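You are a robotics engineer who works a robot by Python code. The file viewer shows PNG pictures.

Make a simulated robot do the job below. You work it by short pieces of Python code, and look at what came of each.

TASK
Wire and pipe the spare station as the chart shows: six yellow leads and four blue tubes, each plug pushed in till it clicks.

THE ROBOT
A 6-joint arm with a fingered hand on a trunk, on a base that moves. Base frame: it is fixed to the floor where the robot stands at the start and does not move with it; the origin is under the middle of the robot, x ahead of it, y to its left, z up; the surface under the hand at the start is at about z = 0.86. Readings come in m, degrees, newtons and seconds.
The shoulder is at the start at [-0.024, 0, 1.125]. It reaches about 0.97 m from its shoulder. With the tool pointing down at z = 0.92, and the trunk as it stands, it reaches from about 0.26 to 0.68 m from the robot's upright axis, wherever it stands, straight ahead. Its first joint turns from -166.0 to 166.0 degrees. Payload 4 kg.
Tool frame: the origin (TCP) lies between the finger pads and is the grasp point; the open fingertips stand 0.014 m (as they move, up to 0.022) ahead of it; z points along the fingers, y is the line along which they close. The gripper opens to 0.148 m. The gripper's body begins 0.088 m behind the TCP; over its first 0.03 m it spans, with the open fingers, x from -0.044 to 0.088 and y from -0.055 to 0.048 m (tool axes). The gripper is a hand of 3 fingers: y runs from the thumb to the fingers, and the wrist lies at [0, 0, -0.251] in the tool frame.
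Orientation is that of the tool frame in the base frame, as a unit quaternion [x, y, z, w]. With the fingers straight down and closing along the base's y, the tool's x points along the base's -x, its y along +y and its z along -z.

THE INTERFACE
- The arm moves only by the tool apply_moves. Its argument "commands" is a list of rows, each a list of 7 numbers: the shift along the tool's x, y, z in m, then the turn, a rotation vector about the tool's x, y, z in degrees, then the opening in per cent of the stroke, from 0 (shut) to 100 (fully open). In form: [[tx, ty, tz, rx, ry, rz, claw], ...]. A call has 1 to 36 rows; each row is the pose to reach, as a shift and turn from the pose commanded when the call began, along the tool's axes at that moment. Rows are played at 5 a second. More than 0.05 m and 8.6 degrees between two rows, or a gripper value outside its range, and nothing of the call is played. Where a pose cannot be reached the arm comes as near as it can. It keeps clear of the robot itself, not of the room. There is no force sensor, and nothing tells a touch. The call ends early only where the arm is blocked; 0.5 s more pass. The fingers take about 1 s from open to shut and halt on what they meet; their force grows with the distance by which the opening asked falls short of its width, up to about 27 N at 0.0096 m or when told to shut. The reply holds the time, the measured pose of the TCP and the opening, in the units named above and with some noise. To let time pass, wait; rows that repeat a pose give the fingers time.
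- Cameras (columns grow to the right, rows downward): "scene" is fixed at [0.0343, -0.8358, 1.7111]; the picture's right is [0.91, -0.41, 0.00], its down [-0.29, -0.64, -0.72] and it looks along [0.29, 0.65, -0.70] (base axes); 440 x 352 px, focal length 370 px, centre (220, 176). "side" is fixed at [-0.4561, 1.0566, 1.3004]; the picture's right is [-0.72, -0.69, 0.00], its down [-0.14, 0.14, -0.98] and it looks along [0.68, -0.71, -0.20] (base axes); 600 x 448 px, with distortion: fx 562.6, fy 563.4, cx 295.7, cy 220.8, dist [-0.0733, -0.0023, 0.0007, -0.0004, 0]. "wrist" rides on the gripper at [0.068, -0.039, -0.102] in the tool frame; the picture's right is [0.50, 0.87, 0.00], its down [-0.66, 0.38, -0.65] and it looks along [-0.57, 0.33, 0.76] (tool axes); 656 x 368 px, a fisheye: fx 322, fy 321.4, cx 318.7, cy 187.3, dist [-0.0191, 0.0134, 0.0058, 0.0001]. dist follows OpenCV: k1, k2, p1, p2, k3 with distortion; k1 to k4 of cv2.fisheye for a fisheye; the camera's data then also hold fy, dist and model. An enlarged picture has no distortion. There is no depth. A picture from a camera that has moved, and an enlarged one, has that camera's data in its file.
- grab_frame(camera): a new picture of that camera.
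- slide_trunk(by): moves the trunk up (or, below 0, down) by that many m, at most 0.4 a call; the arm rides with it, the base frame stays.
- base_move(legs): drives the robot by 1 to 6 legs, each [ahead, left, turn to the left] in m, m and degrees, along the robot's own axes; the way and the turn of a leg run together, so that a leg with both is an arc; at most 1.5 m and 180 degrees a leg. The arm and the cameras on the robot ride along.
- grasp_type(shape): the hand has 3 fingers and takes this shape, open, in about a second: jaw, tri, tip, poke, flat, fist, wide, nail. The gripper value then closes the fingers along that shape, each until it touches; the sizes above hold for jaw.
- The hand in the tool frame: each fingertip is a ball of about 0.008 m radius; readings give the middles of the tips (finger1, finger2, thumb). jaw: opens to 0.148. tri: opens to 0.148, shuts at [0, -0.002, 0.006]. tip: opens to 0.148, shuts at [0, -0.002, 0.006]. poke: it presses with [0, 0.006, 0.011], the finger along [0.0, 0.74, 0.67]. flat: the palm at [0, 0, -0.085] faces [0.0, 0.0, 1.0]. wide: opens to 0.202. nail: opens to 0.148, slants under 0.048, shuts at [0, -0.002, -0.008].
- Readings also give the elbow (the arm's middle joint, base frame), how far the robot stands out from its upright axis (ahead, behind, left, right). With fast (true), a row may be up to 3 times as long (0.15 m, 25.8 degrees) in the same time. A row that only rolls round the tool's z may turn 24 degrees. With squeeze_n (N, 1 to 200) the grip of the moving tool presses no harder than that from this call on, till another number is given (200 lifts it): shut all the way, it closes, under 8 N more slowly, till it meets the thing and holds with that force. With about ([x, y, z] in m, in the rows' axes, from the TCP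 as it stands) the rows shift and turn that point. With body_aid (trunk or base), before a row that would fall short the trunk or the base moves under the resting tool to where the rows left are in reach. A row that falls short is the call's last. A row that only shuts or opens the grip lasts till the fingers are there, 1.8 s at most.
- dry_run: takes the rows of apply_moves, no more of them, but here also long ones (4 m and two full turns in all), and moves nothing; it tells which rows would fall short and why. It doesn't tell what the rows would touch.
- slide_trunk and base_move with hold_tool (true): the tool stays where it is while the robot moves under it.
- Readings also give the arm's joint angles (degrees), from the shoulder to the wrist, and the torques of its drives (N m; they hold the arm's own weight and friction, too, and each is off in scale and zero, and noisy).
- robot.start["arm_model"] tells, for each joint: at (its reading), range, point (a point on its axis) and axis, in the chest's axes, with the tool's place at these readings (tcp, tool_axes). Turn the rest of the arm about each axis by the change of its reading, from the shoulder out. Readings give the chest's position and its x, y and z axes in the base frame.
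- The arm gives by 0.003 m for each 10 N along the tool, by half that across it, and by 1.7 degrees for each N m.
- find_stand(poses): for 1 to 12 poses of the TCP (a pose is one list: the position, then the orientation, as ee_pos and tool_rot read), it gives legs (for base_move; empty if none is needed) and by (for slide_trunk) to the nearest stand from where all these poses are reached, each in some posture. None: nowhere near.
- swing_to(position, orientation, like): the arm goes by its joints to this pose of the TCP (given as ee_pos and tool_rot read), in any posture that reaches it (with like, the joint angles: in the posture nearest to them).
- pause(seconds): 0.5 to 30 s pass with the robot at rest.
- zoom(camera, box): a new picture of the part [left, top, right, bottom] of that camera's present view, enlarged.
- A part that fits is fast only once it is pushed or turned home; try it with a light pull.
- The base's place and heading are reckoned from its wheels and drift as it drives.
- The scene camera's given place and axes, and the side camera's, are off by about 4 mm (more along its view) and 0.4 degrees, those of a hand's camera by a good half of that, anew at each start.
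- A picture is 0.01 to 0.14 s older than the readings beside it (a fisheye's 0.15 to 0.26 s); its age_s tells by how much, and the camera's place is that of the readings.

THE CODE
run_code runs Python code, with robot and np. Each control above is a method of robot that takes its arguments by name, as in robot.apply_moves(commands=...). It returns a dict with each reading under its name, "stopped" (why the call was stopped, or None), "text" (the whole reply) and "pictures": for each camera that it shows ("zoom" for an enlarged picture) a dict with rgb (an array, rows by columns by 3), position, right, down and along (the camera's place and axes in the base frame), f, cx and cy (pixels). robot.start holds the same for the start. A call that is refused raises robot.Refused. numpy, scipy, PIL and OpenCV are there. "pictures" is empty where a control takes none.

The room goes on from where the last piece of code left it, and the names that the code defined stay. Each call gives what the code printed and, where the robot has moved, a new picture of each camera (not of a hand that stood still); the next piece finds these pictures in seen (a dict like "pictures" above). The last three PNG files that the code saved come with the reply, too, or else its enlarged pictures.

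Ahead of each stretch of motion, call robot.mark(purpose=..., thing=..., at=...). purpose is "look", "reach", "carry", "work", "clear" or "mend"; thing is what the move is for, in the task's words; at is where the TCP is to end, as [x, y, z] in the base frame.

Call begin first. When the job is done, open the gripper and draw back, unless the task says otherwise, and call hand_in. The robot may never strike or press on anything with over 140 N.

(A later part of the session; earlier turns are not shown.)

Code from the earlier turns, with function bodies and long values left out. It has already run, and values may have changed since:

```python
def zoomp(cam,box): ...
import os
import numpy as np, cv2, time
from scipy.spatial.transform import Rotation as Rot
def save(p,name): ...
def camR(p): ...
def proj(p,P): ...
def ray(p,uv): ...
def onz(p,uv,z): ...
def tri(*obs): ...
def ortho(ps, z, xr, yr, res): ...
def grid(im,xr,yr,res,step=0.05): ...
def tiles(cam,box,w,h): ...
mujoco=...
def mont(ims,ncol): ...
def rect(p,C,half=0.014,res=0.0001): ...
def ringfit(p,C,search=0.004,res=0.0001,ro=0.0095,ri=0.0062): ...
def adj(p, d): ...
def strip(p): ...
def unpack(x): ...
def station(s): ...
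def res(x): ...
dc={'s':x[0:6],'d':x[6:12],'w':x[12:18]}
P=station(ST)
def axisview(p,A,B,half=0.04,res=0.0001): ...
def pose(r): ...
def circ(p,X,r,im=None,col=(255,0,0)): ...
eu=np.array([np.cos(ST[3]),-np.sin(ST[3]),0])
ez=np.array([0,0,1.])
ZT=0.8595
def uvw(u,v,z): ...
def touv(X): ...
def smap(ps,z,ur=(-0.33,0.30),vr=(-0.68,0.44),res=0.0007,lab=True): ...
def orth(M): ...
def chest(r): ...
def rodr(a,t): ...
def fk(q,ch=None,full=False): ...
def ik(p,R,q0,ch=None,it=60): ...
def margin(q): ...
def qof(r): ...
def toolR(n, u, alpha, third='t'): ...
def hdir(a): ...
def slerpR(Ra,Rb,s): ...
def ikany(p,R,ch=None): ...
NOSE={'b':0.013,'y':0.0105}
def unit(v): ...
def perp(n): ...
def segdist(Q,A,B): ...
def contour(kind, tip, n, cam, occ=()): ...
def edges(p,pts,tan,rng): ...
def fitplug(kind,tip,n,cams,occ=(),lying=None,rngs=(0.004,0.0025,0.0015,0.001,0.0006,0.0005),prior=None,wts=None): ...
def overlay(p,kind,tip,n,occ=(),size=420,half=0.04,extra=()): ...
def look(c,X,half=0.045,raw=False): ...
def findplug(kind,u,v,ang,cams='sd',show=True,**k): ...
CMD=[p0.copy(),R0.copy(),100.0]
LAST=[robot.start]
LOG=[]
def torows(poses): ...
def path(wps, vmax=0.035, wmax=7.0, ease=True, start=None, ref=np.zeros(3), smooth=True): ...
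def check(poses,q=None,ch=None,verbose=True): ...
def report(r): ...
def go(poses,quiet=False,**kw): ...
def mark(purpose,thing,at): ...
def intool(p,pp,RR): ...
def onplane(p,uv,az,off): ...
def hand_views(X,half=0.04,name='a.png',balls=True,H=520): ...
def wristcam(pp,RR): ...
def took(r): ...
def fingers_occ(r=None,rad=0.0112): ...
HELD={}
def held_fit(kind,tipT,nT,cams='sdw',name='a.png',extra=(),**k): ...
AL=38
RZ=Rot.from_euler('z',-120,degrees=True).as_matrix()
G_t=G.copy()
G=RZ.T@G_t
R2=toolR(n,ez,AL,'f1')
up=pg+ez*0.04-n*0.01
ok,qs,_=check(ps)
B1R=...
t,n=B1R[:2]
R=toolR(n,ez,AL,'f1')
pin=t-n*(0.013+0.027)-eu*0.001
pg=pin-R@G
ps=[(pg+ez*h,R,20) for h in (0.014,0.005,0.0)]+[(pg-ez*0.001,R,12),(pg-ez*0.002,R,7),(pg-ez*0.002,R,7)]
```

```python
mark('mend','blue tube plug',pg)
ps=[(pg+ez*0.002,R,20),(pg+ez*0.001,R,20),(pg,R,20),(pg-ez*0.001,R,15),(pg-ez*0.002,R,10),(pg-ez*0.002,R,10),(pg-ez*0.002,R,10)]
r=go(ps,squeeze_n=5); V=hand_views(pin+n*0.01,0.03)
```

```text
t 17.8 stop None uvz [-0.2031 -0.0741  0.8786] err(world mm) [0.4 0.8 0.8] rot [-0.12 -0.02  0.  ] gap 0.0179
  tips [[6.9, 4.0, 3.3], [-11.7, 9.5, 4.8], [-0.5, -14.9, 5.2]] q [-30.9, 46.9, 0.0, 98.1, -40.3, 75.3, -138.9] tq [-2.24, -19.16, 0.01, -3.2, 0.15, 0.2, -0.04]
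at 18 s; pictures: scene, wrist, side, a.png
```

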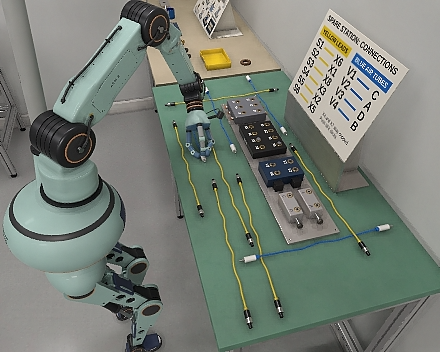

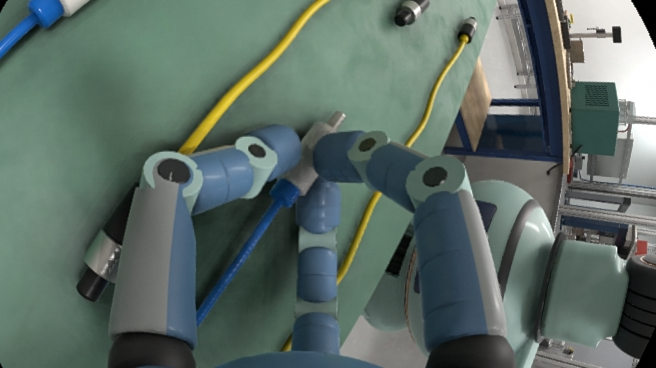

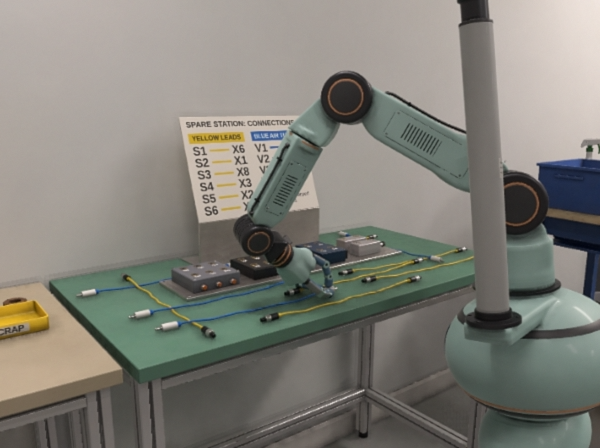

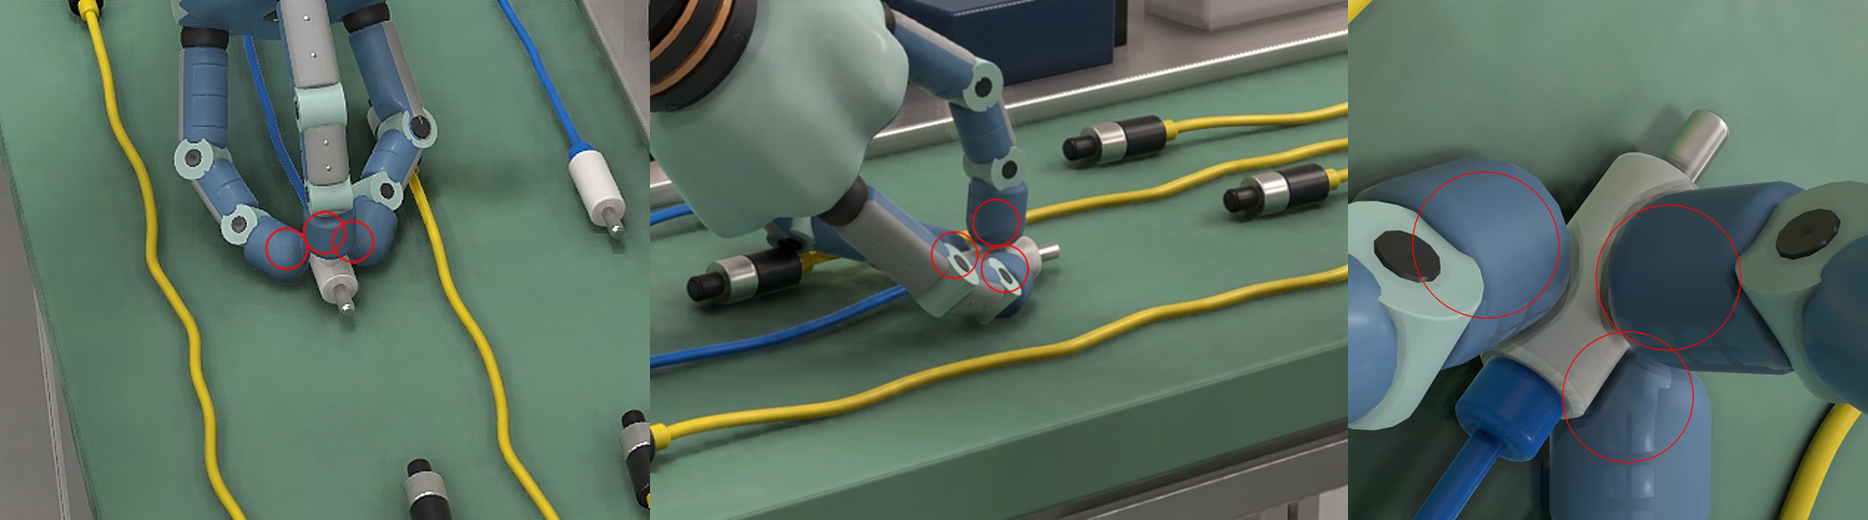

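```python
mark('carry','blue tube plug',pg+ez*0.02)
r=go([(pg+ez*h,R,10) for h in (0.002,0.007,0.014,0.02)]); V=hand_views(pin+n*0.01+ez*0.015,0.03)
```

```text
t 19.3 stop None uvz [-0.2041 -0.076   0.8991] err(world mm) [-0.9 -0.9 -0.7] rot [ 0.01 -0.06  0.08] gap 0.0155
  tips [[8.7, 5.7, 4.9], [-14.0, 8.1, 6.1], [0.1, -15.2, 6.1]] q [-31.1, 44.3, 0.0, 98.9, -39.9, 76.8, -140.2] tq [-1.55, -20.51, -0.12, -4.2, -0.26, 0.9, 0.11]
at 19 s; pictures: scene, wrist, side, a.png
```

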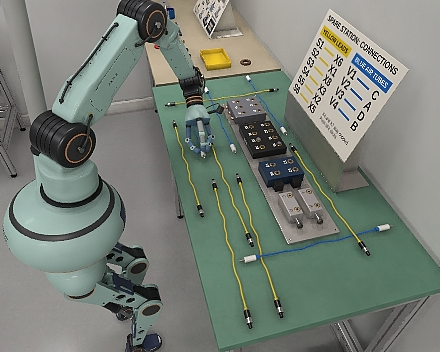

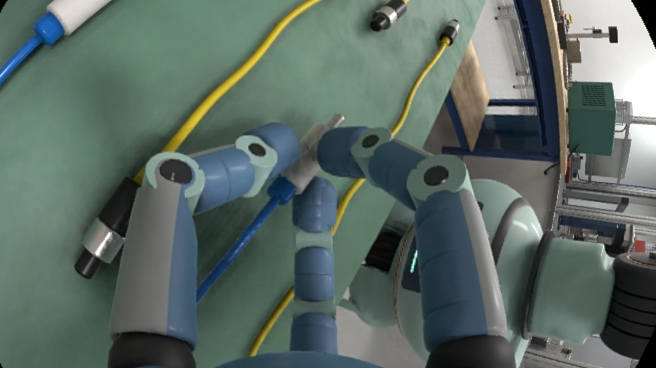

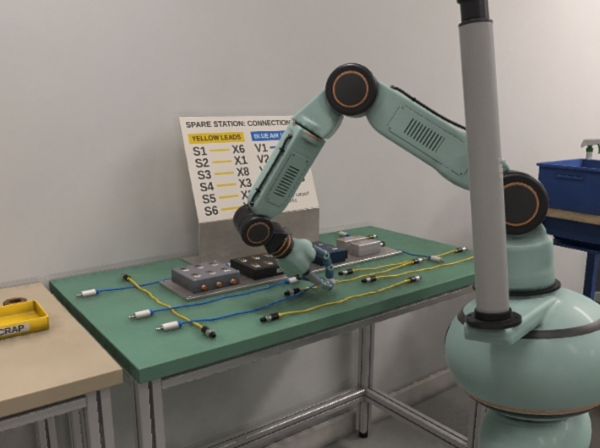

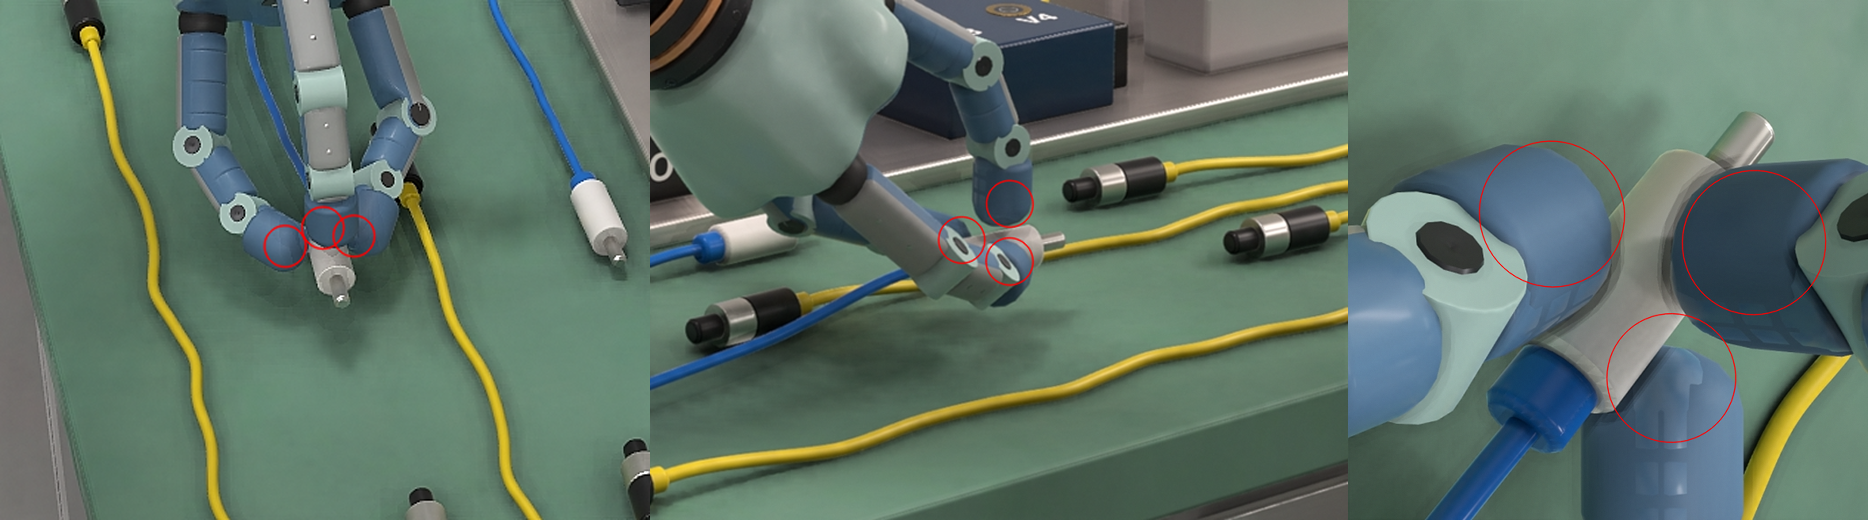

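```python
lib5=r'''
def fitplug2(kind,tip,n,cams,shift,occ=(),rngs=(0.004,0.0025,0.0015,0.001,0.0006,0.0005),prior=None,wts=None):
    # shift: per camera, the uncertainty (m) of its place relative to the frame of the result
    from scipy.optimize import least_squares
    tip=np.array(tip,float); n=unit(n); sh=np.zeros((len(cams),3))
    for rng in rngs:
        data=[]
        for ci,p in enumerate(cams):
            pts,tan=contour(kind,tip,n,p,occ)
            if len(pts)<5: continue
            e,nr,w,mpp=edges(p,pts+sh[ci],tan,rng); data.append((ci,p,pts,e,nr,w*(wts[ci] if wts else 1),mpp))
        a,b=perp(n); c0=tip-n*0.025
        def mv(x):
            R=Rot.from_rotvec((a*x[3]+b*x[4])/0.02).as_matrix(); return R,c0+x[:3],sh+x[5:].reshape(-1,3)
        def f(x,raw=False):
            R,c,s=mv(x); r=[]; q=[]
            for ci,p,pts,e,nr,w,mpp in data:
                d=((proj(p,(pts-c0)@R.T+c+s[ci])-e)*nr).sum(1)*mpp; sc=rng*0.35
                r.append(w*np.sign(d)*sc*np.sqrt(np.log1p((d/sc)**2))*1000)
                q.append((int((w>0).sum()),len(w),round(float(np.median(np.abs(d[w>0]))*1000),2) if (w>0).any() else None))
            if raw: return q
            n2=R@n; t2=c+n2*0.025
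            r.append((s/np.maximum(np.array(shift),1e-5)[:,None]).ravel()*0.6)
            if prior is not None: r.append(prior(t2,n2))
            r.append(x[:5]*30)
            return np.concatenate(r)
        o=least_squares(f,np.zeros(5+3*len(cams)),x_scale=1e-3,max_nfev=15); q=f(o.x,True); R,c,sh=mv(o.x); n=R@n; tip=c+n*0.025
    return tip,n,sh,q
'''
open('lib.py','a').write(lib5); exec(lib5)
def repose(p,pp,RR):
    q=dict(p); w=adj(wristcam(pp,RR),dc['w'])
    for k in ('position','right','down','along'): q[k]=w[k]
    return q
def best_pose(wcmd=0.5):
    pp,RR=pose(LAST[0]); return pp*(1-wcmd)+CMD[0]*wcmd,slerpR(RR,CMD[1],wcmd)
def fingers_occ(r=None,rad=0.0108,pr=None):
    r=r or LAST[0]; pp,RR=pr or pose(r); out=[]
    for tp,az in zip(np.array(r['fingertips']),(30,150,-90)):
        e=np.array([np.cos(np.radians(az)),np.sin(np.radians(az)),0]); rho=float(tp@e)
        a=tp+e*0.004+[0,0,-0.002]; b=e*(0.0385+(rho-0.026)*0.66)+[0,0,-0.0155]; c=e*(0.052+(rho-0.026)*0.3)+[0,0,-0.044]; d=e*0.036+[0,0,-0.087]
        for A,B in ((a,b),(b,c),(c,d)): out.append((pp+RR@A,pp+RR@B,rad))
    return out
THIRD=['f1']
def canon(v): return (RZ@v) if THIRD[0]=='f1' else np.array(v)
def held_fit(kind,tipT,nT,cams='sdw',name='a.png',extra=(),half=0.035,pics=None,**k):
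    pp,RR=best_pose(); t=pp+RR@tipT; n=RR@nT; occ=fingers_occ(pr=(pp,RR))
    ps=[pics[c] if pics else look(c,t-n*0.012,half) for c in cams]; ps=[repose(p,pp,RR) if c=='w' else p for c,p in zip(cams,ps)]
    t2,n2,sh,q=fitplug2(kind,t,n,ps,[0 if c=='w' else 0.0015 for c in cams],occ=occ,**k)
    tT=RR.T@(t2-pp); n_T=RR.T@n2; nc=canon(n_T)
    print('tip canon',(canon(tT)*1000).round(1),'alpha %.1f side %.1f'%(np.degrees(np.arctan2(-nc[1],nc[2])),np.degrees(np.arcsin(nc[0]))),'tilt from down %.1f'%np.degrees(np.arccos(-n2[2])),q,'shifts',(sh*1000).round(1).tolist())
    for tp in np.array(LAST[0]['fingertips']):
        d=tp-tT; s=-(d@n_T); o=d+s*n_T; print('   finger s %.1f'%((s-NOSE[kind])*1000),'radial canon',(canon(o)*1000).round(1),round(np.linalg.norm(o)*1000,1))
    if name: save(mont([overlay(p,kind,t2+s,n2,occ,size=520,half=half,extra=extra) for p,s in zip(ps,sh)],3),name)
    HELD.update(kind=kind,tip=tT,n=n_T,pics=dict(zip(cams,ps)),tw=t2,nw=n2,sh=dict(zip(cams,sh)),pose=(pp,RR)); return tT,n_T
tT=R.T@(t-pg); nT=R.T@n
tT,nT=held_fit('b',tT,nT)
```

```text
tip canon [  1.7 -12.   34.9] alpha 37.8 side 1.5 tilt from down 89.8 [(109, 109, 0.02), (56, 56, 0.03), (97, 123, 0.14)] shifts [[2.6, -1.3, -0.3], [1.0, 0.9, -0.2], [-0.0, 0.0, 0.0]]
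   finger s 11.7 radial canon [ -0.4 -13.5 -10.5] 17.1
   finger s 21.7 radial canon [13.2 -1.2 -1.3] 13.4
   finger s 22.0 radial canon [-14.   -2.   -1.1] 14.2
at 19 s; pictures: a.png
```

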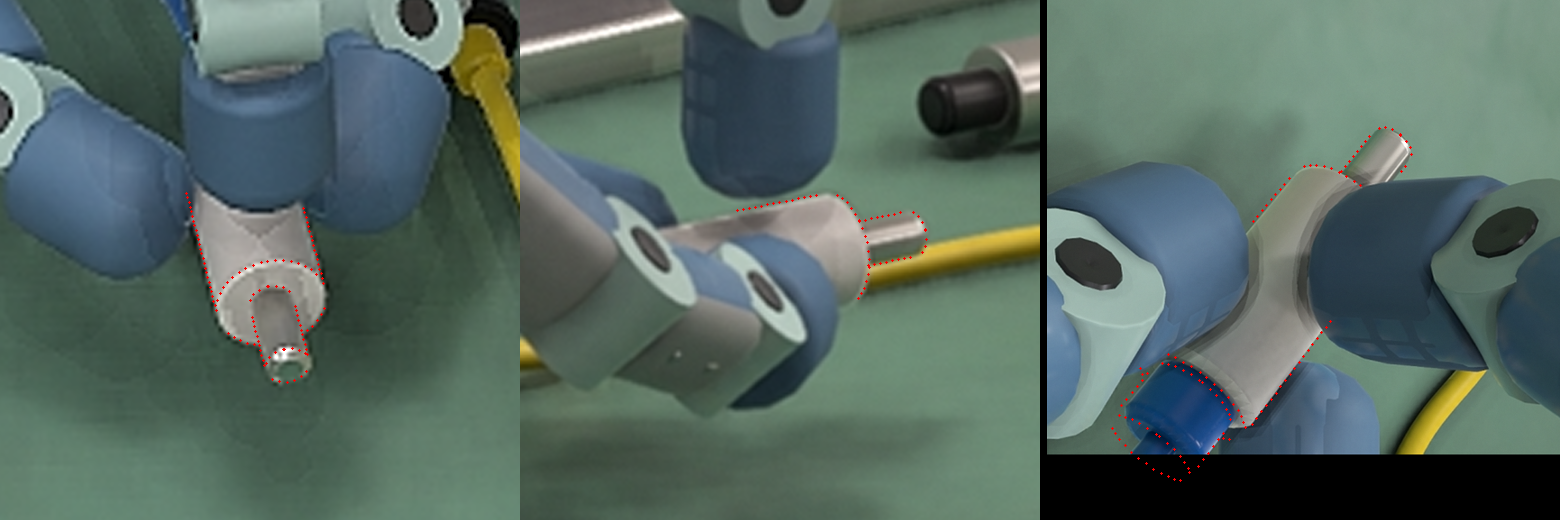

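```python
def Rfor(nT,lean,tilt=None):
    # tool orientation that puts the held plug straight down with the hand leaning toward 'lean'
    d=np.array([0,-1.,0]) if THIRD[0]=='t' else np.array([np.cos(np.pi/6),0.5,0])
    uT=unit(d-(d@nT)*nT); A=np.stack([nT,uT,np.cross(nT,uT)],1); u=hdir(lean); B=np.stack([-ez,u,np.cross(-ez,u)],1)
    return B@A.T
def carry_path(name,lean,h=0.012,via=(),top=0.05,tT=None,nT=None,claw=None):
    tT=HELD['tip'] if tT is None else tT; nT=HELD['n'] if nT is None else nT; claw=CMD[2] if claw is None else claw
    Rf=Rfor(nT,lean); tip0=CMD[0]+CMD[1]@tT; goal=P[name]+ez*h
    pts=list(via) or [tip0*0.8+goal*0.2+ez*0.07]
    pts=pts+[goal+ez*top+(pts[-1]-goal)*np.array([.15,.15,0])]
    L=np.cumsum([np.linalg.norm(b-a) for a,b in zip([tip0]+pts[:-1],pts)]); w=[]
    for X,l in zip(pts,L):
        Rk=slerpR(CMD[1],Rf,l/L[-1]); w.append((X-Rk@tT,Rk,claw))
    w.append((goal-Rf@tT,Rf,claw))
    return path(w,ref=tT)
for lean in range(90,300,15):
    ps=carry_path('V3',lean); print(lean,end=' '); check(ps)
```

```text
90 rows 29 margin 30 maxstep 6 err 0.0000 q end [ -6.  45.  74. -39.  72.   4.] min|q6| 72
105 rows 27 margin 34 maxstep 7 err 0.0000 q end [ -7.  39.  86. -46.  60.  -0.] min|q6| 60
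120 rows 26 margin 34 maxstep 7 err 0.0000 q end [ -7.  34.  97. -55.  49.  -4.] min|q6| 49
135 rows 24 margin 34 maxstep 9 err 0.0000 q end [ -5.  29. 106. -66.  37.  -6.] min|q6| 37
150 rows 23 margin 31 maxstep 12 err 0.0000 q end [ -2.  26. 113. -81.  26.  -6.] min|q6| 26
165 rows 22 margin 26 maxstep 19 err 0.0000 q end [   3.   23.  118. -105.   15.    3.] min|q6| 15
180 rows 20 margin -6 maxstep 75 err 0.0000 q end [   9.   22.  120. -170.    8.   51.] min|q6| 4
195 rows 19 margin -80 maxstep 43 err 0.0000 q end [  14.   23.  119.  117.   13. -252.] min|q6| 9
210 rows 18 margin -69 maxstep 21 err 0.0000 q end [  20.   25.  115.   89.   24. -241.] min|q6| 20
225 rows 17 margin -67 maxstep 15 err 0.0000 q end [  23.   29.  108.   73.   35. -239.] min|q6| 30
240 rows 17 margin -69 maxstep 12 err 0.0000 q end [  25.   33.  100.   61.   46. -241.] min|q6| 37
255 rows 16 margin -72 maxstep 12 err 0.0000 q end [  26.   38.   89.   51.   58. -244.] min|q6| 43
270 rows 16 margin -76 maxstep 12 err 0.0000 q end [  26.   44.   78.   43.   69. -248.] min|q6| 48
285 rows 16 margin -81 maxstep 13 err 0.0000 q end [  24.   50.   65.   37.   81. -253.] min|q6| 52
at 19 s; pictures: none, as the robot has not moved
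```

```python
ps=carry_path('V3',162,h=0.010,top=0.035); ok,qs,_=check(ps); print(robot.dry_run(commands=torows(ps))['text'])
if ok:
    mark('carry','blue tube plug to V3',ps[-1][0]); r=go(ps)
    tT,nT=held_fit('b',tT,nT,extra=[P['V3']])
```

```text
rows 21 margin 27 maxstep 19 err 0.0000 q end [   2.   24.  117. -100.   17.    1.] min|q6| 17
every row is in reach
fingertips at the last pose, as now bent (base frame): [[0.543, -0.091, 0.94], [0.564, -0.086, 0.949], [0.551, -0.11, 0.95]]
t 23.9 stop None uvz [-0.0113 -0.2164  0.9477] err(world mm) [ 0.2  0.4 -2.4] rot [ 0.12 -0.19 -0.24] gap 0.0154
  tips [[13.4, 6.9, 6.5], [-14.0, 8.1, 6.1], [-0.2, -16.4, 6.1]] q [2.1, 24.3, 0.0, 117.3, -102.1, 17.0, 3.6] tq [-0.59, -16.93, -0.19, -4.82, -0.22, 0.53, 0.05]
tip canon [  2.1 -11.8  38.3] alpha 40.9 side 1.9 tilt from down 3.1 [(64, 104, 0.09), (40, 134, 0.15), (30, 122, 0.26)] shifts [[-0.3, 2.1, 1.8], [-0.5, 0.5, -2.7], [0.0, -0.0, 0.0]]
   finger s 9.0 radial canon [ -2.2 -17.6 -15.2] 23.3
   finger s 24.0 radial canon [13.1 -4.3 -4.3] 14.4
   finger s 25.1 radial canon [-15.   -4.7  -3.4] 16.1
at 24 s; pictures: scene, wrist, side, a.png
```

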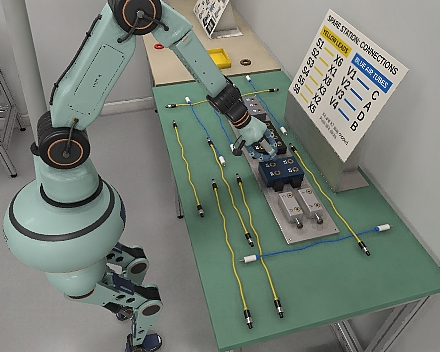

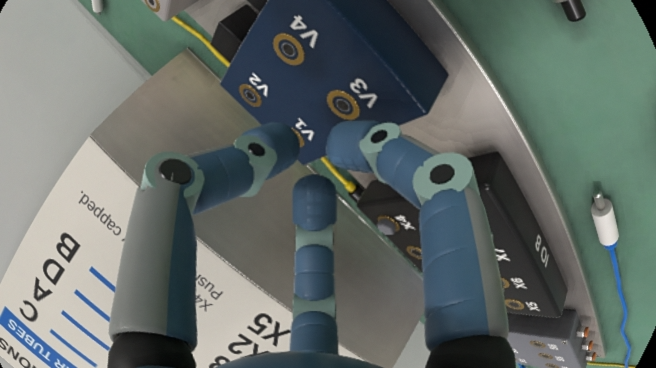

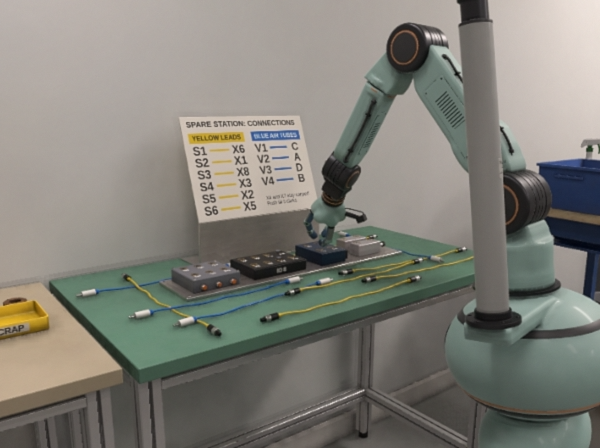

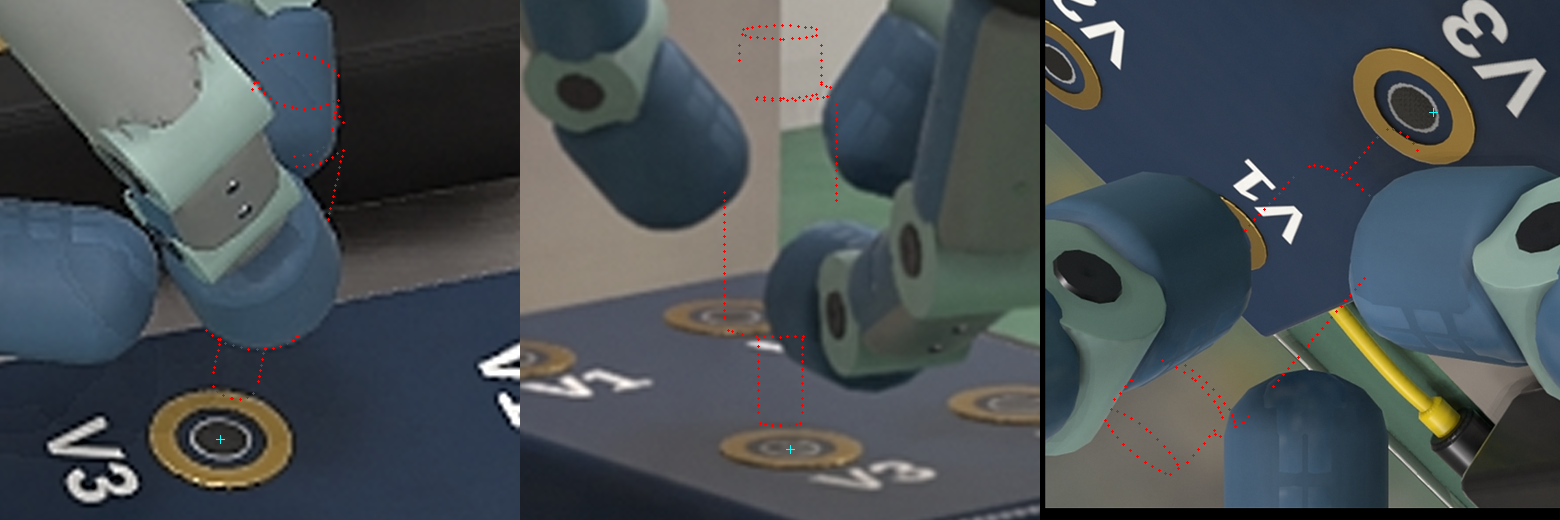

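```python
def tablemap(name='a.png',box=(150,70,420,345),z=0.867,**k):
    ps=[adj(p,dc['s']) for p in tiles('scene',list(box),90,72)]; im=smap(ps,z,**k); save(im,name); return ps
sc=tablemap()
# keep this wrist view for calibration
WOBS=[]
def wrist_sockets(names_,search=0.005,verbose=True):
    pp,RR=best_pose(); out={}
    for nm in names_:
        p=look('w',P[nm],0.02,raw=True); pa=repose(p,pp,RR); C,scv=ringfit(pa,P[nm],search=search)
        if verbose: print(nm,((C-P[nm])*1000).round(1),round(scv,2))
        if scv>0.8: WOBS.append(dict(view=len(LOG),pose=(pp,RR),name=nm,uv=proj(pa,C),f=p['f'],cx=p['cx'],cy=p['cy'],base=BASE[0])); out[nm]=C
    return out
BASE=[0]
wrist_sockets(['V3','V4','V2','X5','X6'])
print(mujoco.__version__, os.cpu_count())
```

```text
V3 [ 2.2 -2.3  0. ] 0.96
V4 [ 2.4 -1.6  0. ] 0.96
V2 [ 1.6 -1.4  0. ] 0.95
X5 [ 0.9 -5.   0. ] 0.7
X6 [ 1.4 -5.   0. ] 0.48
3.10.0 2
at 24 s; pictures: a.png
```

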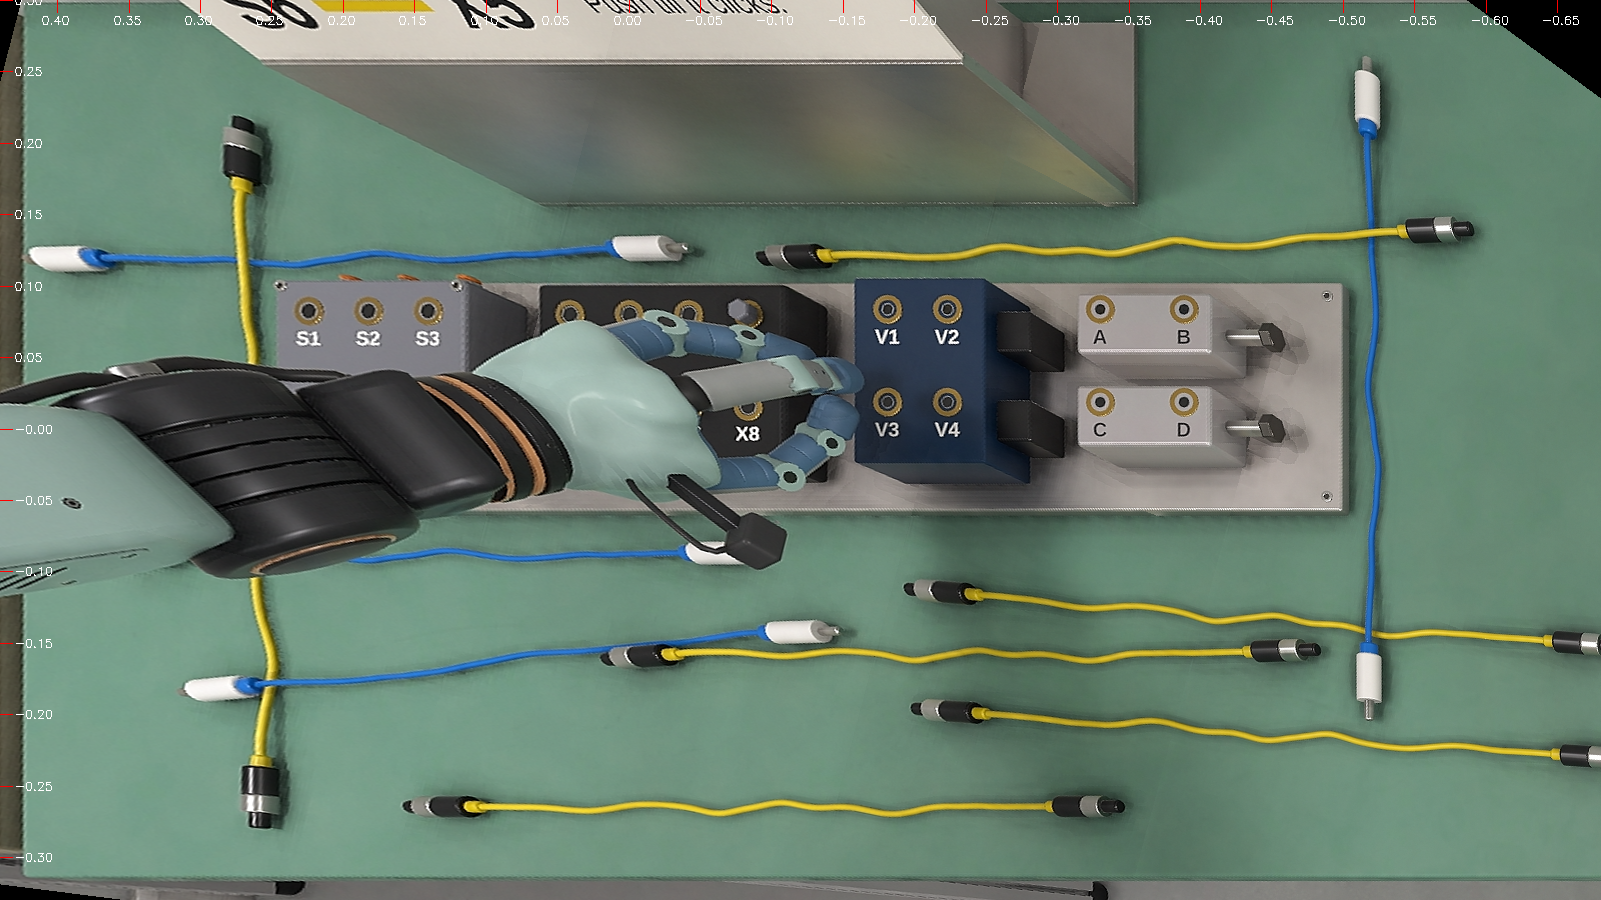

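```python
simsrc=r'''
import numpy as np, mujoco
from scipy.spatial.transform import Rotation as Rot
from scipy.optimize import least_squares
L1,L2,L3=0.0584,0.0305,0.0262
AZ=(30,150,-90)
def f_fk(q):
    a1=q[0];a2=a1+q[1];a3=a2+q[2]   # inward angles
    rho=0.036-L1*np.sin(a1)-L2*np.sin(a2)-L3*np.sin(a3)-0.002*np.cos(a3); z=-0.1+L1*np.cos(a1)+L2*np.cos(a2)+L3*np.cos(a3)-0.002*np.sin(a3)
    return rho,z
RS=np.array([0.0,0.008,0.016,0.026,0.05,0.082]); A3=np.radians([48,43,38,33,15,-10])
def table(zs):
    T=[]
    for r,a3,z in zip(RS,A3,zs):
        o=least_squares(lambda x:np.array(f_fk([x[0],x[1],a3-x[0]-x[1]]))-[r,z],[-0.35,0.6]); T.append([o.x[0],o.x[1],a3-o.x.sum()])
    return np.array(T)
TAB=table([0.005,0.006,0.006,0.006,0.006,0.006])
def qr(r): return np.array([np.interp(r,RS,TAB[:,k]) for k in range(3)])
def build(mu=1.0,kind='b',kp=20,tors=0.005,tmu=0.8,extra='',rf=0.0085,solref=0.004,cable=True,imp=10):
    fing=''
    for i,az in enumerate(AZ):
        c,s=np.cos(np.radians(az)),np.sin(np.radians(az))
        fing+=f"""<body pos="{0.036*c} {0.036*s} -0.1" euler="0 0 {az}"><joint name="a{i}" axis="1 0 0"/><joint name="p{i}" axis="0 -1 0"/><geom class="f" fromto="0 0 0 0 0 {L1}" size="0.0095" mass="0.03"/>
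<body pos="0 0 {L1}"><joint name="m{i}" axis="0 -1 0"/><geom class="f" fromto="0 0 0 0 0 {L2}" size="0.009" mass="0.015"/>
<body name="d{i}" pos="0 0 {L2}"><joint name="d{i}" axis="0 -1 0"/><geom name="t{i}" class="f" fromto="0 0 0 0 0 {L3+0.008-rf}" size="{rf}" mass="0.012"/><site name="s{i}" pos="-0.002 0 {L3}"/></body></body></body>"""
    act=''.join(f'<position joint="{j}{i}" kp="{kp*k}" kv="{kp*k*0.02}"/>' for i in range(3) for j,k in zip('apmd',(1,1,0.6,0.4)))
    nose,rn,rc=(0.013,0.003,0.0055) if kind=='b' else (0.010,0.0045,0.004)
    cab=''
    if cable:
        for k in range(8): cab+=f'<body pos="{-0.040 if k==0 else -0.035} 0 0"><joint type="ball" stiffness="0.002" damping="0.0001" armature="1e-6"/><geom type="capsule" fromto="0 0 0 -0.035 0 0" size="0.002" mass="0.001" contype="2" conaffinity="5" friction="{min(mu,tmu)}"/>'
        cab+='</body>'*8
    xml=f"""<mujoco><option timestep="0.001" integrator="implicitfast" cone="elliptic" impratio="{imp}" noslip_iterations="3"/>
<default><joint armature="0.0002" damping="0.002"/><geom solref="{solref} 1" solimp="0.95 0.99 0.001"/>
<default class="f"><geom type="capsule" condim="4" priority="1" friction="{mu} {tors} 0.0001" contype="1" conaffinity="7"/></default></default>
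<worldbody><geom type="plane" size="1 1 0.1" contype="4" conaffinity="3" friction="{tmu}"/>{extra}
<body name="moc" mocap="true"/>
<body name="hand" gravcomp="1"><joint type="free" armature="0" damping="0"/><inertial pos="0 0 -0.1" mass="1.5" diaginertia="0.01 0.01 0.01"/>{fing}</body>
<body name="plug" pos="0 0 0.0075"><joint type="free" armature="0" damping="0"/>
<geom name="body" type="cylinder" fromto="0 0 0 -0.032 0 0" size="0.0075" mass="0.015" contype="2" conaffinity="5" friction="{min(mu,tmu)}"/>
<geom type="cylinder" fromto="0 0 0 {nose} 0 0" size="{rn}" mass="0.002" contype="2" conaffinity="5" friction="{min(mu,tmu)}"/>
<geom type="cylinder" fromto="-0.032 0 0 -0.040 0 0" size="{rc}" mass="0.001" contype="2" conaffinity="5" friction="{min(mu,tmu)}"/>{cab}</body>
</worldbody><equality><weld body1="moc" body2="hand" solref="0.03 1"/></equality><actuator>{act}</actuator></mujoco>"""
    return mujoco.MjModel.from_xml_string(xml)
class Sim:
    def __init__(s,p,R,claw,mode='radial',thumb=2,seek=False,**k):
        s.m=m=build(**k); s.d=d=mujoco.MjData(m); s.mode=mode; s.thumb=thumb; s.seek=seek
        s.p=np.array(p);s.R=R; s.set(p,R); d.qpos[:3]=p; d.qpos[3:7]=d.mocap_quat[0]
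        s.r=np.ones(3)*(0.008+0.074*claw/100); s.claw=claw; s.F=0; s.lim=27
        for i in range(3): d.qpos[7+4*i+1:7+4*i+4]=qr(s.r[i])
        s.pb=m.body('plug').id; s.fg={m.geom('t%d'%i).id:i for i in range(3)}; s.kp=m.actuator_gainprm[:,0].copy(); s.touch=np.zeros(3); mujoco.mj_forward(m,d)
    def set(s,p,R): s.d.mocap_pos[0]=p; s.d.mocap_quat[0]=np.roll(Rot.from_matrix(R).as_quat(),1)
    def ctl(s,dt):
        m,d=s.m,s.d; f=np.zeros(3); w=np.zeros(6)
        for ci in range(d.ncon):
            c=d.contact[ci]
            for a,b in ((c.geom1,c.geom2),(c.geom2,c.geom1)):
                if a in s.fg and m.body_rootid[m.geom_bodyid[b]]==s.pb: mujoco.mj_contactForce(m,d,ci,w); f[s.fg[a]]+=w[0]
        s.touch=f; ra=0.008+0.074*s.claw/100; t=f>0.3
        hold=t.sum()>=2
        for i in range(3):
            goal=0.008 if (s.seek and hold) else ra
            if ra>s.r[i]+1e-4 and not (s.seek and hold and (s.r[t].mean()>ra)): s.r[i]=min(ra,s.r[i]+0.074*dt)
            elif not t[i] and s.r[i]>goal: s.r[i]=max(goal,s.r[i]-0.05*dt)
        Fw=np.clip((s.r[t].mean()-ra)*2/0.0096*27,0,s.lim) if hold else 0
        if hold and s.claw==0: Fw=s.lim
        s.F+=np.clip(Fw-s.F,-200*dt,60*dt)
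        Rh=d.xmat[m.body('hand').id].reshape(3,3); X=d.site_xpos.copy(); J=np.zeros((3,m.nv))
        for i in range(3):
            e=np.array([np.cos(np.radians(AZ[i])),np.sin(np.radians(AZ[i])),0])
            if s.mode=='radial': u=-Rh@e
            elif s.mode=='pad': u=Rh@(-0.8*e-[0,0,0.6])
            elif s.mode=='jaw': u=(X[:2].mean(0)-X[2]) if i==2 else X[2]-X[i]; u/=np.linalg.norm(u)
            F=s.F*(1 if i==2 else 1/s.thumb); mujoco.mj_jacSite(m,d,J,None,i); tau=(J.T@(u*F))[6+4*i:10+4*i]
            d.ctrl[4*i:4*i+4]=np.r_[0,qr(s.r[i])]+tau/s.kp[4*i:4*i+4]
    def move(s,p,R,claw,T):
        n=max(1,int(T/0.005)); p0,R0=s.p,s.R; rv=Rot.from_matrix(R@R0.T).as_rotvec(); s.claw=claw
        for k in range(1,n+1):
            s.set(p0+(np.array(p)-p0)*k/n,Rot.from_rotvec(rv*k/n).as_matrix()@R0); s.ctl(0.005); mujoco.mj_step(s.m,s.d,5)
        s.p,s.R=np.array(p),R
    def state(s):
        m,d=s.m,s.d; h=m.body('hand').id; Rh=d.xmat[h].reshape(3,3); ph=d.xpos[h]
        return (d.site_xpos-ph)@Rh,Rh.T@(d.xpos[s.pb]-ph),Rh.T@d.xmat[s.pb].reshape(3,3)[:,0]
    def show(s,tag=''):
        T,o,n=s.state(); print(tag,'tips',(T*1000).round(0).astype(int).tolist(),'front',(o*1000).round(0),'n',n.round(2),'alpha %.0f'%np.degrees(np.arccos(n[2])),'f',s.touch.round(1),'z %.0f'%(s.d.xpos[s.pb][2]*1000))
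'''
open('mysim.py','w').write(simsrc)
import importlib,sys; sys.path.insert(0,'.'); import mysim; importlib.reload(mysim)
print(np.degrees(mysim.TAB).round(0))
ex=np.array([1.,0,0])
def attempt(third,claw,lim,**k):
    R=toolR(ex,ez,38,third); Gk=G_t if third=='t' else RZ.T@G_t
    pg=np.array([-0.024,0,0.010])-R@Gk
    s=mysim.Sim(pg+ez*0.004,R,20,**k); s.lim=lim; s.move(pg,R,20,0.2); s.move(pg-ez*0.002,R,claw,0.3); s.move(pg-ez*0.002,R,claw,0.6); s.show('  closed')
    s.move(pg+ez*0.03,R,claw,0.5); s.move(pg+ez*0.03,R,claw,0.3); s.show('  lifted')
t0=time.time()
for mode in ('radial','pad','jaw'):
  for mu in (0.6,1.0):
    print(mode,mu)
    attempt('t',7,27,mode=mode,mu=mu); attempt('f1',7,27,mode=mode,mu=mu)
print(time.time()-t0)
```

```text
[[ 10.  -0.  38.]
 [  2.   9.  31.]
 [ -8.  27.  18.]
 [-16.  34.  14.]
 [-29.  39.   5.]
 [-29.  -0.  19.]]
radial 0.6
  closed tips [[14, 6, 6], [-14, 6, 6], [0, -9, 5]] front [-0. -5. 25.] n [ 0.   -0.62  0.79] alpha 38 f [4.8 4.9 3.1] z 8
  lifted tips [[14, 7, 6], [-14, 7, 6], [0, -8, 4]] front [-0. -5. 25.] n [-0.   -0.61  0.79] alpha 38 f [4.6 4.6 0.9] z 38
  closed tips [[9, 5, 5], [-13, 10, 6], [2, -14, 6]] front [ 5.  4. 24.] n [0.55 0.32 0.77] alpha 39 f [1.  7.1 6.8] z 8
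  lifted tips [[8, 5, 5], [-14, 10, 7], [2, -13, 5]] front [ 4.  5. 24.] n [0.54 0.34 0.77] alpha 40 f [0.3 6.8 6.9] z 40
radial 1.0
  closed tips [[14, 6, 6], [-14, 6, 6], [0, -9, 5]] front [ 0. -6. 25.] n [ 0.   -0.62  0.79] alpha 38 f [4.2 4.3 2.7] z 8
  lifted tips [[14, 7, 6], [-14, 7, 6], [0, -8, 4]] front [-0. -5. 25.] n [-0.   -0.61  0.79] alpha 38 f [4.6 4.6 0.8] z 38
  closed tips [[9, 5, 5], [-13, 10, 6], [2, -14, 6]] front [ 5.  4. 24.] n [0.54 0.33 0.77] alpha 39 f [0.7 7.5 7.1] z 8
  lifted tips [[8, 5, 5], [-14, 10, 7], [2, -13, 5]] front [ 4.  5. 24.] n [0.54 0.34 0.77] alpha 40 f [0.3 6.8 6.9] z 40
pad 0.6
  closed tips [[14, 6, 6], [-14, 6, 6], [0, -9, 4]] front [-0. -5. 25.] n [ 0.   -0.62  0.78] alpha 38 f [4.8 4.8 3.2] z 8
  lifted tips [[14, 7, 6], [-14, 7, 6], [0, -8, 4]] front [-0. -5. 25.] n [-0.   -0.61  0.79] alpha 38 f [4.5 4.5 1.1] z 38
  closed tips [[9, 5, 5], [-13, 10, 6], [2, -14, 6]] front [ 5.  4. 24.] n [0.55 0.32 0.77] alpha 40 f [1.2 7.1 6.8] z 9
  lifted tips [[9, 5, 5], [-14, 10, 7], [2, -13, 5]] front [ 4.  5. 24.] n [0.55 0.34 0.77] alpha 40 f [0.1 6.3 6.4] z 40
pad 1.0
  closed tips [[14, 6, 6], [-14, 6, 6], [0, -9, 4]] front [-0. -6. 25.] n [-0.   -0.62  0.78] alpha 38 f [4.1 4.2 2.7] z 8
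  lifted tips [[14, 7, 6], [-14, 7, 6], [0, -8, 4]] front [-0. -5. 25.] n [-0.   -0.61  0.79] alpha 38 f [4.6 4.6 0.9] z 39
  closed tips [[9, 5, 5], [-13, 10, 6], [2, -14, 6]] front [ 5.  4. 24.] n [0.55 0.33 0.77] alpha 40 f [1.  7.4 7. ] z 9
  lifted tips [[9, 5, 5], [-14, 10, 7], [2, -13, 5]] front [ 4.  5. 24.] n [0.55 0.34 0.76] alpha 40 f [0.2 6.5 6.6] z 40
jaw 0.6
  closed tips [[14, 6, 6], [-14, 6, 6], [0, -9, 5]] front [ 0. -6. 25.] n [ 0.   -0.62  0.79] alpha 38 f [4.1 4.2 3. ] z 7
  lifted tips [[14, 7, 6], [-14, 7, 6], [0, -8, 5]] front [-0. -5. 25.] n [-0.   -0.61  0.79] alpha 38 f [4.  4.  1.3] z 39
  closed tips [[9, 4, 5], [-13, 10, 6], [2, -14, 6]] front [ 5.  4. 24.] n [0.55 0.32 0.77] alpha 39 f [ 0.4 10.3 10.4] z 8
  lifted tips [[9, 3, 5], [-15, 10, 7], [1, -12, 5]] front [ 3.  5. 24.] n [0.54 0.35 0.77] alpha 40 f [0.  9.5 9.5] z 40
jaw 1.0
  closed tips [[14, 6, 6], [-14, 6, 6], [0, -9, 5]] front [-0. -6. 25.] n [ 0.   -0.62  0.79] alpha 38 f [3.7 3.8 2.5] z 8
  lifted tips [[14, 7, 6], [-14, 7, 6], [0, -8, 5]] front [-0. -5. 25.] n [-0.   -0.62  0.79] alpha 38 f [4.1 4.1 1.2] z 39
  closed tips [[9, 3, 5], [-13, 9, 6], [2, -14, 6]] front [ 5.  4. 24.] n [0.53 0.35 0.77] alpha 39 f [ 0.2 11.  10.9] z 8
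  lifted tips [[9, 3, 5], [-15, 10, 7], [1, -12, 5]] front [ 3.  5. 24.] n [0.54 0.35 0.77] alpha 40 f [0.  9.5 9.5] z 40
26.09050679206848
at 24 s; pictures: none, as the robot has not moved
```

```python
src=open('mysim.py').read()
src=src.replace("def build(mu=1.0,kind='b',kp=20,","def build(mu=1.0,kind='b',ks=(1,1,0.6,0.4),noslip=3,kp=20,").replace("zip('apmd',(1,1,0.6,0.4))","zip('apmd',ks)").replace('noslip_iterations="3"','noslip_iterations="{noslip}"')
open('mysim.py','w').write(src); importlib.reload(mysim)
REAL={'2':np.array([[10.9,-0.4,2.8],[-10.4,0.5,3.1],[-0.2,-5.2,0]]),'3':np.array([[5.3,3.3,1.1],[-8.6,10.4,2.3],[0.3,-12.6,3.0]]),'4':np.array([[6.9,4,3.3],[-11.7,9.5,4.8],[-0.5,-14.9,5.2]])}
def att(third,claw,lim,Ff=None,**k):
    R=toolR(ex,ez,38,third); Gk=G_t if third=='t' else RZ.T@G_t
    pg=np.array([-0.023,0,0.0105])-R@Gk
    s=mysim.Sim(pg+ez*0.001,R,17,cable=False,**k); s.lim=lim; s.move(pg,R,17,0.05); s.move(pg-ez*0.002,R,claw,0.25); s.move(pg-ez*0.002,R,claw,0.5); return s
t0=time.time(); out=[]
for mode in ('radial','pad','jaw'):
  for mu in (0.4,0.7,1.0):
    for kp in (2,5):
      for th in (1,2):
        e=[]
        for key,(a,c,l) in {'2':('t',7,27),'3':('f1',7,27),'4':('f1',10,5)}.items():
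            s=att(a,c,l,mode=mode,mu=mu,kp=kp,thumb=th); e.append(np.sqrt(np.mean((s.state()[0]*1000-REAL[key])**2)))
        out.append((np.mean(e),mode,mu,kp,th,np.round(e,1)))
for o in sorted(out,key=lambda o:o[0])[:12]: print(o)
print(time.time()-t0)
```

```text
Traceback (most recent call last):
  File "code31", line 4, in <module>
    open('mysim.py','w').write(src); importlib.reload(mysim)
                                     ~~~~~~~~~~~~~~~~^^^^^^^
ImportError: module mysim not in sys.modules
at 24 s; pictures: none, as the robot has not moved
```

```python
import types
def loadsim():
    mod=types.ModuleType('mysim'); exec(open('mysim.py').read(),mod.__dict__); return mod
mysim=loadsim()
REAL={'2':np.array([[10.9,-0.4,2.8],[-10.4,0.5,3.1],[-0.2,-5.2,0]]),'3':np.array([[5.3,3.3,1.1],[-8.6,10.4,2.3],[0.3,-12.6,3.0]]),'4':np.array([[6.9,4,3.3],[-11.7,9.5,4.8],[-0.5,-14.9,5.2]])}
def att(third,claw,lim,Ff=None,**k):
    R=toolR(ex,ez,38,third); Gk=G_t if third=='t' else RZ.T@G_t
    pg=np.array([-0.023,0,0.0105])-R@Gk
    s=mysim.Sim(pg+ez*0.001,R,17,cable=False,**k); s.lim=lim; s.move(pg,R,17,0.05); s.move(pg-ez*0.002,R,claw,0.25); s.move(pg-ez*0.002,R,claw,0.5); return s
t0=time.time(); out=[]
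for mode in ('radial','pad','jaw'):
  for mu in (0.4,0.7,1.0):
    for kp in (2,5):
      for th in (1,2):
        e=[]
        for key,(a,c,l) in {'2':('t',7,27),'3':('f1',7,27),'4':('f1',10,5)}.items():
            s=att(a,c,l,mode=mode,mu=mu,kp=kp,thumb=th); e.append(np.sqrt(np.mean((s.state()[0]*1000-REAL[key])**2)))
        out.append((round(np.mean(e),2),mode,mu,kp,th,np.round(e,1)))
for o in sorted(out,key=lambda o:o[0])[:12]: print(o)
print(time.time()-t0)
```

```text
(np.float64(2.03), 'pad', 0.4, 5, 1, array([1.3, 2.1, 2.6]))
(np.float64(2.07), 'pad', 0.4, 2, 1, array([1.5, 2.4, 2.4]))
(np.float64(2.25), 'radial', 0.4, 2, 1, array([1.8, 2.7, 2.4]))
(np.float64(2.27), 'radial', 0.4, 5, 1, array([1.7, 2.5, 2.6]))
(np.float64(2.57), 'jaw', 0.4, 2, 2, array([2.4, 3. , 2.4]))
(np.float64(2.69), 'jaw', 0.4, 2, 1, array([1.8, 3.9, 2.4]))
(np.float64(2.7), 'pad', 0.7, 2, 1, array([3.5, 2.2, 2.4]))
(np.float64(2.71), 'jaw', 0.4, 5, 1, array([1.8, 3.7, 2.6]))
(np.float64(2.81), 'jaw', 0.7, 5, 1, array([2.1, 3.7, 2.6]))
(np.float64(2.82), 'jaw', 0.7, 2, 1, array([2.2, 3.9, 2.4]))
(np.float64(2.9), 'jaw', 0.4, 5, 2, array([3. , 3.1, 2.6]))
(np.float64(2.91), 'radial', 0.7, 2, 1, array([3.8, 2.5, 2.4]))
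40.270490646362305
at 24 s; pictures: none, as the robot has not moved
```

```python
VAR=[dict(mode='pad',mu=0.45,kp=4,thumb=1),dict(mode='radial',mu=0.6,kp=3,thumb=1),dict(mode='pad',mu=0.8,kp=3,thumb=1),dict(mode='jaw',mu=0.8,kp=4,thumb=2)]
def Rplan(n,beta=0,roll=0,side=1):
    # plug along the tool's x (side=+1: nose toward +x), tool tilted by beta toward the nose, then rolled
    z=-ez*np.cos(np.radians(beta))+n*np.sin(np.radians(beta)); x=side*(n*np.cos(np.radians(beta))+ez*np.sin(np.radians(beta)))
    return np.stack([x,np.cross(z,x),z],1)@Rot.from_euler('z',roll*side,degrees=True).as_matrix()
def planar(sc,yoff,v,beta=0,roll=0,h=0.0085,lim=6,kind='b',extra='',show=True):
    R=Rplan(ex,beta,roll); g=np.array([0,yoff,0.006]); pg=np.array([-sc,0,h])-R@g
    s=mysim.Sim(pg+ez*0.012,R,27,kind=kind,extra=extra,**v); s.lim=lim; s.move(pg,R,27,0.2); s.move(pg,R,0,0.9)
    if show: s.show('  closed')
    s.move(pg+ez*0.04,R,0,0.5); s.move(pg+ez*0.04,R,0,0.2)
    if show: s.show('  lifted')
    return s
for v in VAR:
    print(v)
    for sc,yo in ((0.016,-0.009),(0.024,-0.009),(0.024,-0.004)):
        print(' ',sc,yo); planar(sc,yo,v)
```

```text
{'mode': 'pad', 'mu': 0.45, 'kp': 4, 'thumb': 1}
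  0.016 -0.009
  closed tips [[23, 13, 8], [-23, 13, 8], [0, -26, 8]] front [16. -9.  9.] n [ 1.  0. -0.] alpha 90 f [0. 0. 0.] z 7
  lifted tips [[7, 7, 6], [-7, 7, 6], [0, -20, 9]] front [16. -6. 13.] n [ 1.   -0.01 -0.  ] alpha 90 f [3.8 3.7 7.4] z 41
  0.024 -0.009
  closed tips [[23, 13, 8], [-23, 13, 8], [0, -26, 8]] front [24. -9.  9.] n [ 1.  0. -0.] alpha 90 f [0. 0. 0.] z 7
  lifted tips [[6, 7, 6], [-8, 8, 6], [0, -19, 9]] front [ 26. -10.  13.] n [ 0.99 -0.16 -0.02] alpha 91 f [5.  2.7 7.4] z 42
  0.024 -0.004
  closed tips [[23, 13, 8], [-23, 13, 8], [0, -26, 8]] front [24. -4.  9.] n [ 1.  0. -0.] alpha 90 f [0. 0. 0.] z 7
  lifted tips [[6, 7, 6], [-8, 8, 6], [1, -20, 9]] front [ 25. -10.  12.] n [ 0.99 -0.15 -0.02] alpha 91 f [4.6 3.8 7.5] z 42
{'mode': 'radial', 'mu': 0.6, 'kp': 3, 'thumb': 1}
  0.016 -0.009
  closed tips [[23, 13, 7], [-23, 13, 7], [0, -27, 7]] front [16. -9.  9.] n [ 1.  0. -0.] alpha 90 f [0. 0. 0.] z 7
  lifted tips [[7, 7, 7], [-7, 8, 7], [0, -19, 10]] front [16. -6. 15.] n [ 1.   -0.02 -0.01] alpha 90 f [3.6 3.2 6.8] z 40
  0.024 -0.009
  closed tips [[23, 13, 7], [-23, 13, 7], [0, -27, 7]] front [24. -9.  9.] n [ 1.  0. -0.] alpha 90 f [0. 0. 0.] z 7
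  lifted tips [[5, 7, 6], [-8, 8, 7], [0, -19, 10]] front [25. -9. 13.] n [ 0.99 -0.15 -0.02] alpha 91 f [4.2 2.7 7. ] z 41
  0.024 -0.004
  closed tips [[23, 13, 7], [-23, 13, 7], [0, -27, 7]] front [24. -4.  9.] n [ 1.  0. -0.] alpha 90 f [0. 0. 0.] z 7
  lifted tips [[5, 7, 6], [-8, 8, 7], [1, -19, 10]] front [25. -9. 13.] n [ 0.99 -0.15 -0.02] alpha 91 f [4.3 2.7 7. ] z 41
{'mode': 'pad', 'mu': 0.8, 'kp': 3, 'thumb': 1}
  0.016 -0.009
  closed tips [[23, 13, 7], [-23, 13, 7], [0, -27, 7]] front [16. -9.  9.] n [ 1.  0. -0.] alpha 90 f [0. 0. 0.] z 7
  lifted tips [[7, 7, 6], [-7, 7, 6], [0, -19, 9]] front [16. -6. 14.] n [ 1.   -0.02 -0.01] alpha 90 f [3.4 3.2 6.6] z 40
  0.024 -0.009
  closed tips [[23, 13, 7], [-23, 13, 7], [0, -27, 7]] front [24. -9.  9.] n [ 1.  0. -0.] alpha 90 f [0. 0. 0.] z 7
  lifted tips [[5, 6, 5], [-9, 7, 7], [0, -20, 9]] front [25. -9. 13.] n [ 0.99 -0.13 -0.  ] alpha 90 f [4.2 2.7 6.8] z 41
  0.024 -0.004
  closed tips [[23, 13, 7], [-23, 13, 7], [0, -27, 7]] front [24. -4.  9.] n [ 1.  0. -0.] alpha 90 f [0. 0. 0.] z 7
  lifted tips [[4, 6, 5], [-9, 7, 7], [1, -20, 9]] front [25. -9. 13.] n [ 0.99 -0.11 -0.  ] alpha 90 f [4.7 1.8 6.8] z 41
{'mode': 'jaw', 'mu': 0.8, 'kp': 4, 'thumb': 2}
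  0.016 -0.009
  closed tips [[23, 13, 8], [-23, 13, 8], [0, -26, 8]] front [16. -9.  9.] n [ 1.  0. -0.] alpha 90 f [0. 0. 0.] z 7
  lifted tips [[12, 9, 8], [-12, 9, 8], [0, -18, 9]] front [16. -5. 13.] n [ 1. -0. -0.] alpha 90 f [3.9 3.9 7.8] z 41
  0.024 -0.009
  closed tips [[23, 13, 8], [-23, 13, 8], [0, -26, 8]] front [24. -9.  9.] n [ 1.  0. -0.] alpha 90 f [0. 0. 0.] z 7
  lifted tips [[12, 9, 9], [-11, 9, 8], [0, -18, 9]] front [24. -5. 13.] n [ 1.   -0.05  0.  ] alpha 90 f [3.9 4.4 7.7] z 41
  0.024 -0.004
  closed tips [[23, 13, 8], [-23, 13, 8], [0, -26, 8]] front [24. -4.  9.] n [ 1.  0. -0.] alpha 90 f [0. 0. 0.] z 7
  lifted tips [[13, 9, 9], [-12, 9, 8], [0, -18, 9]] front [23. -6. 13.] n [ 1.   -0.06 -0.01] alpha 90 f [3.9 5.  7.7] z 41
at 24 s; pictures: none, as the robot has not moved
```

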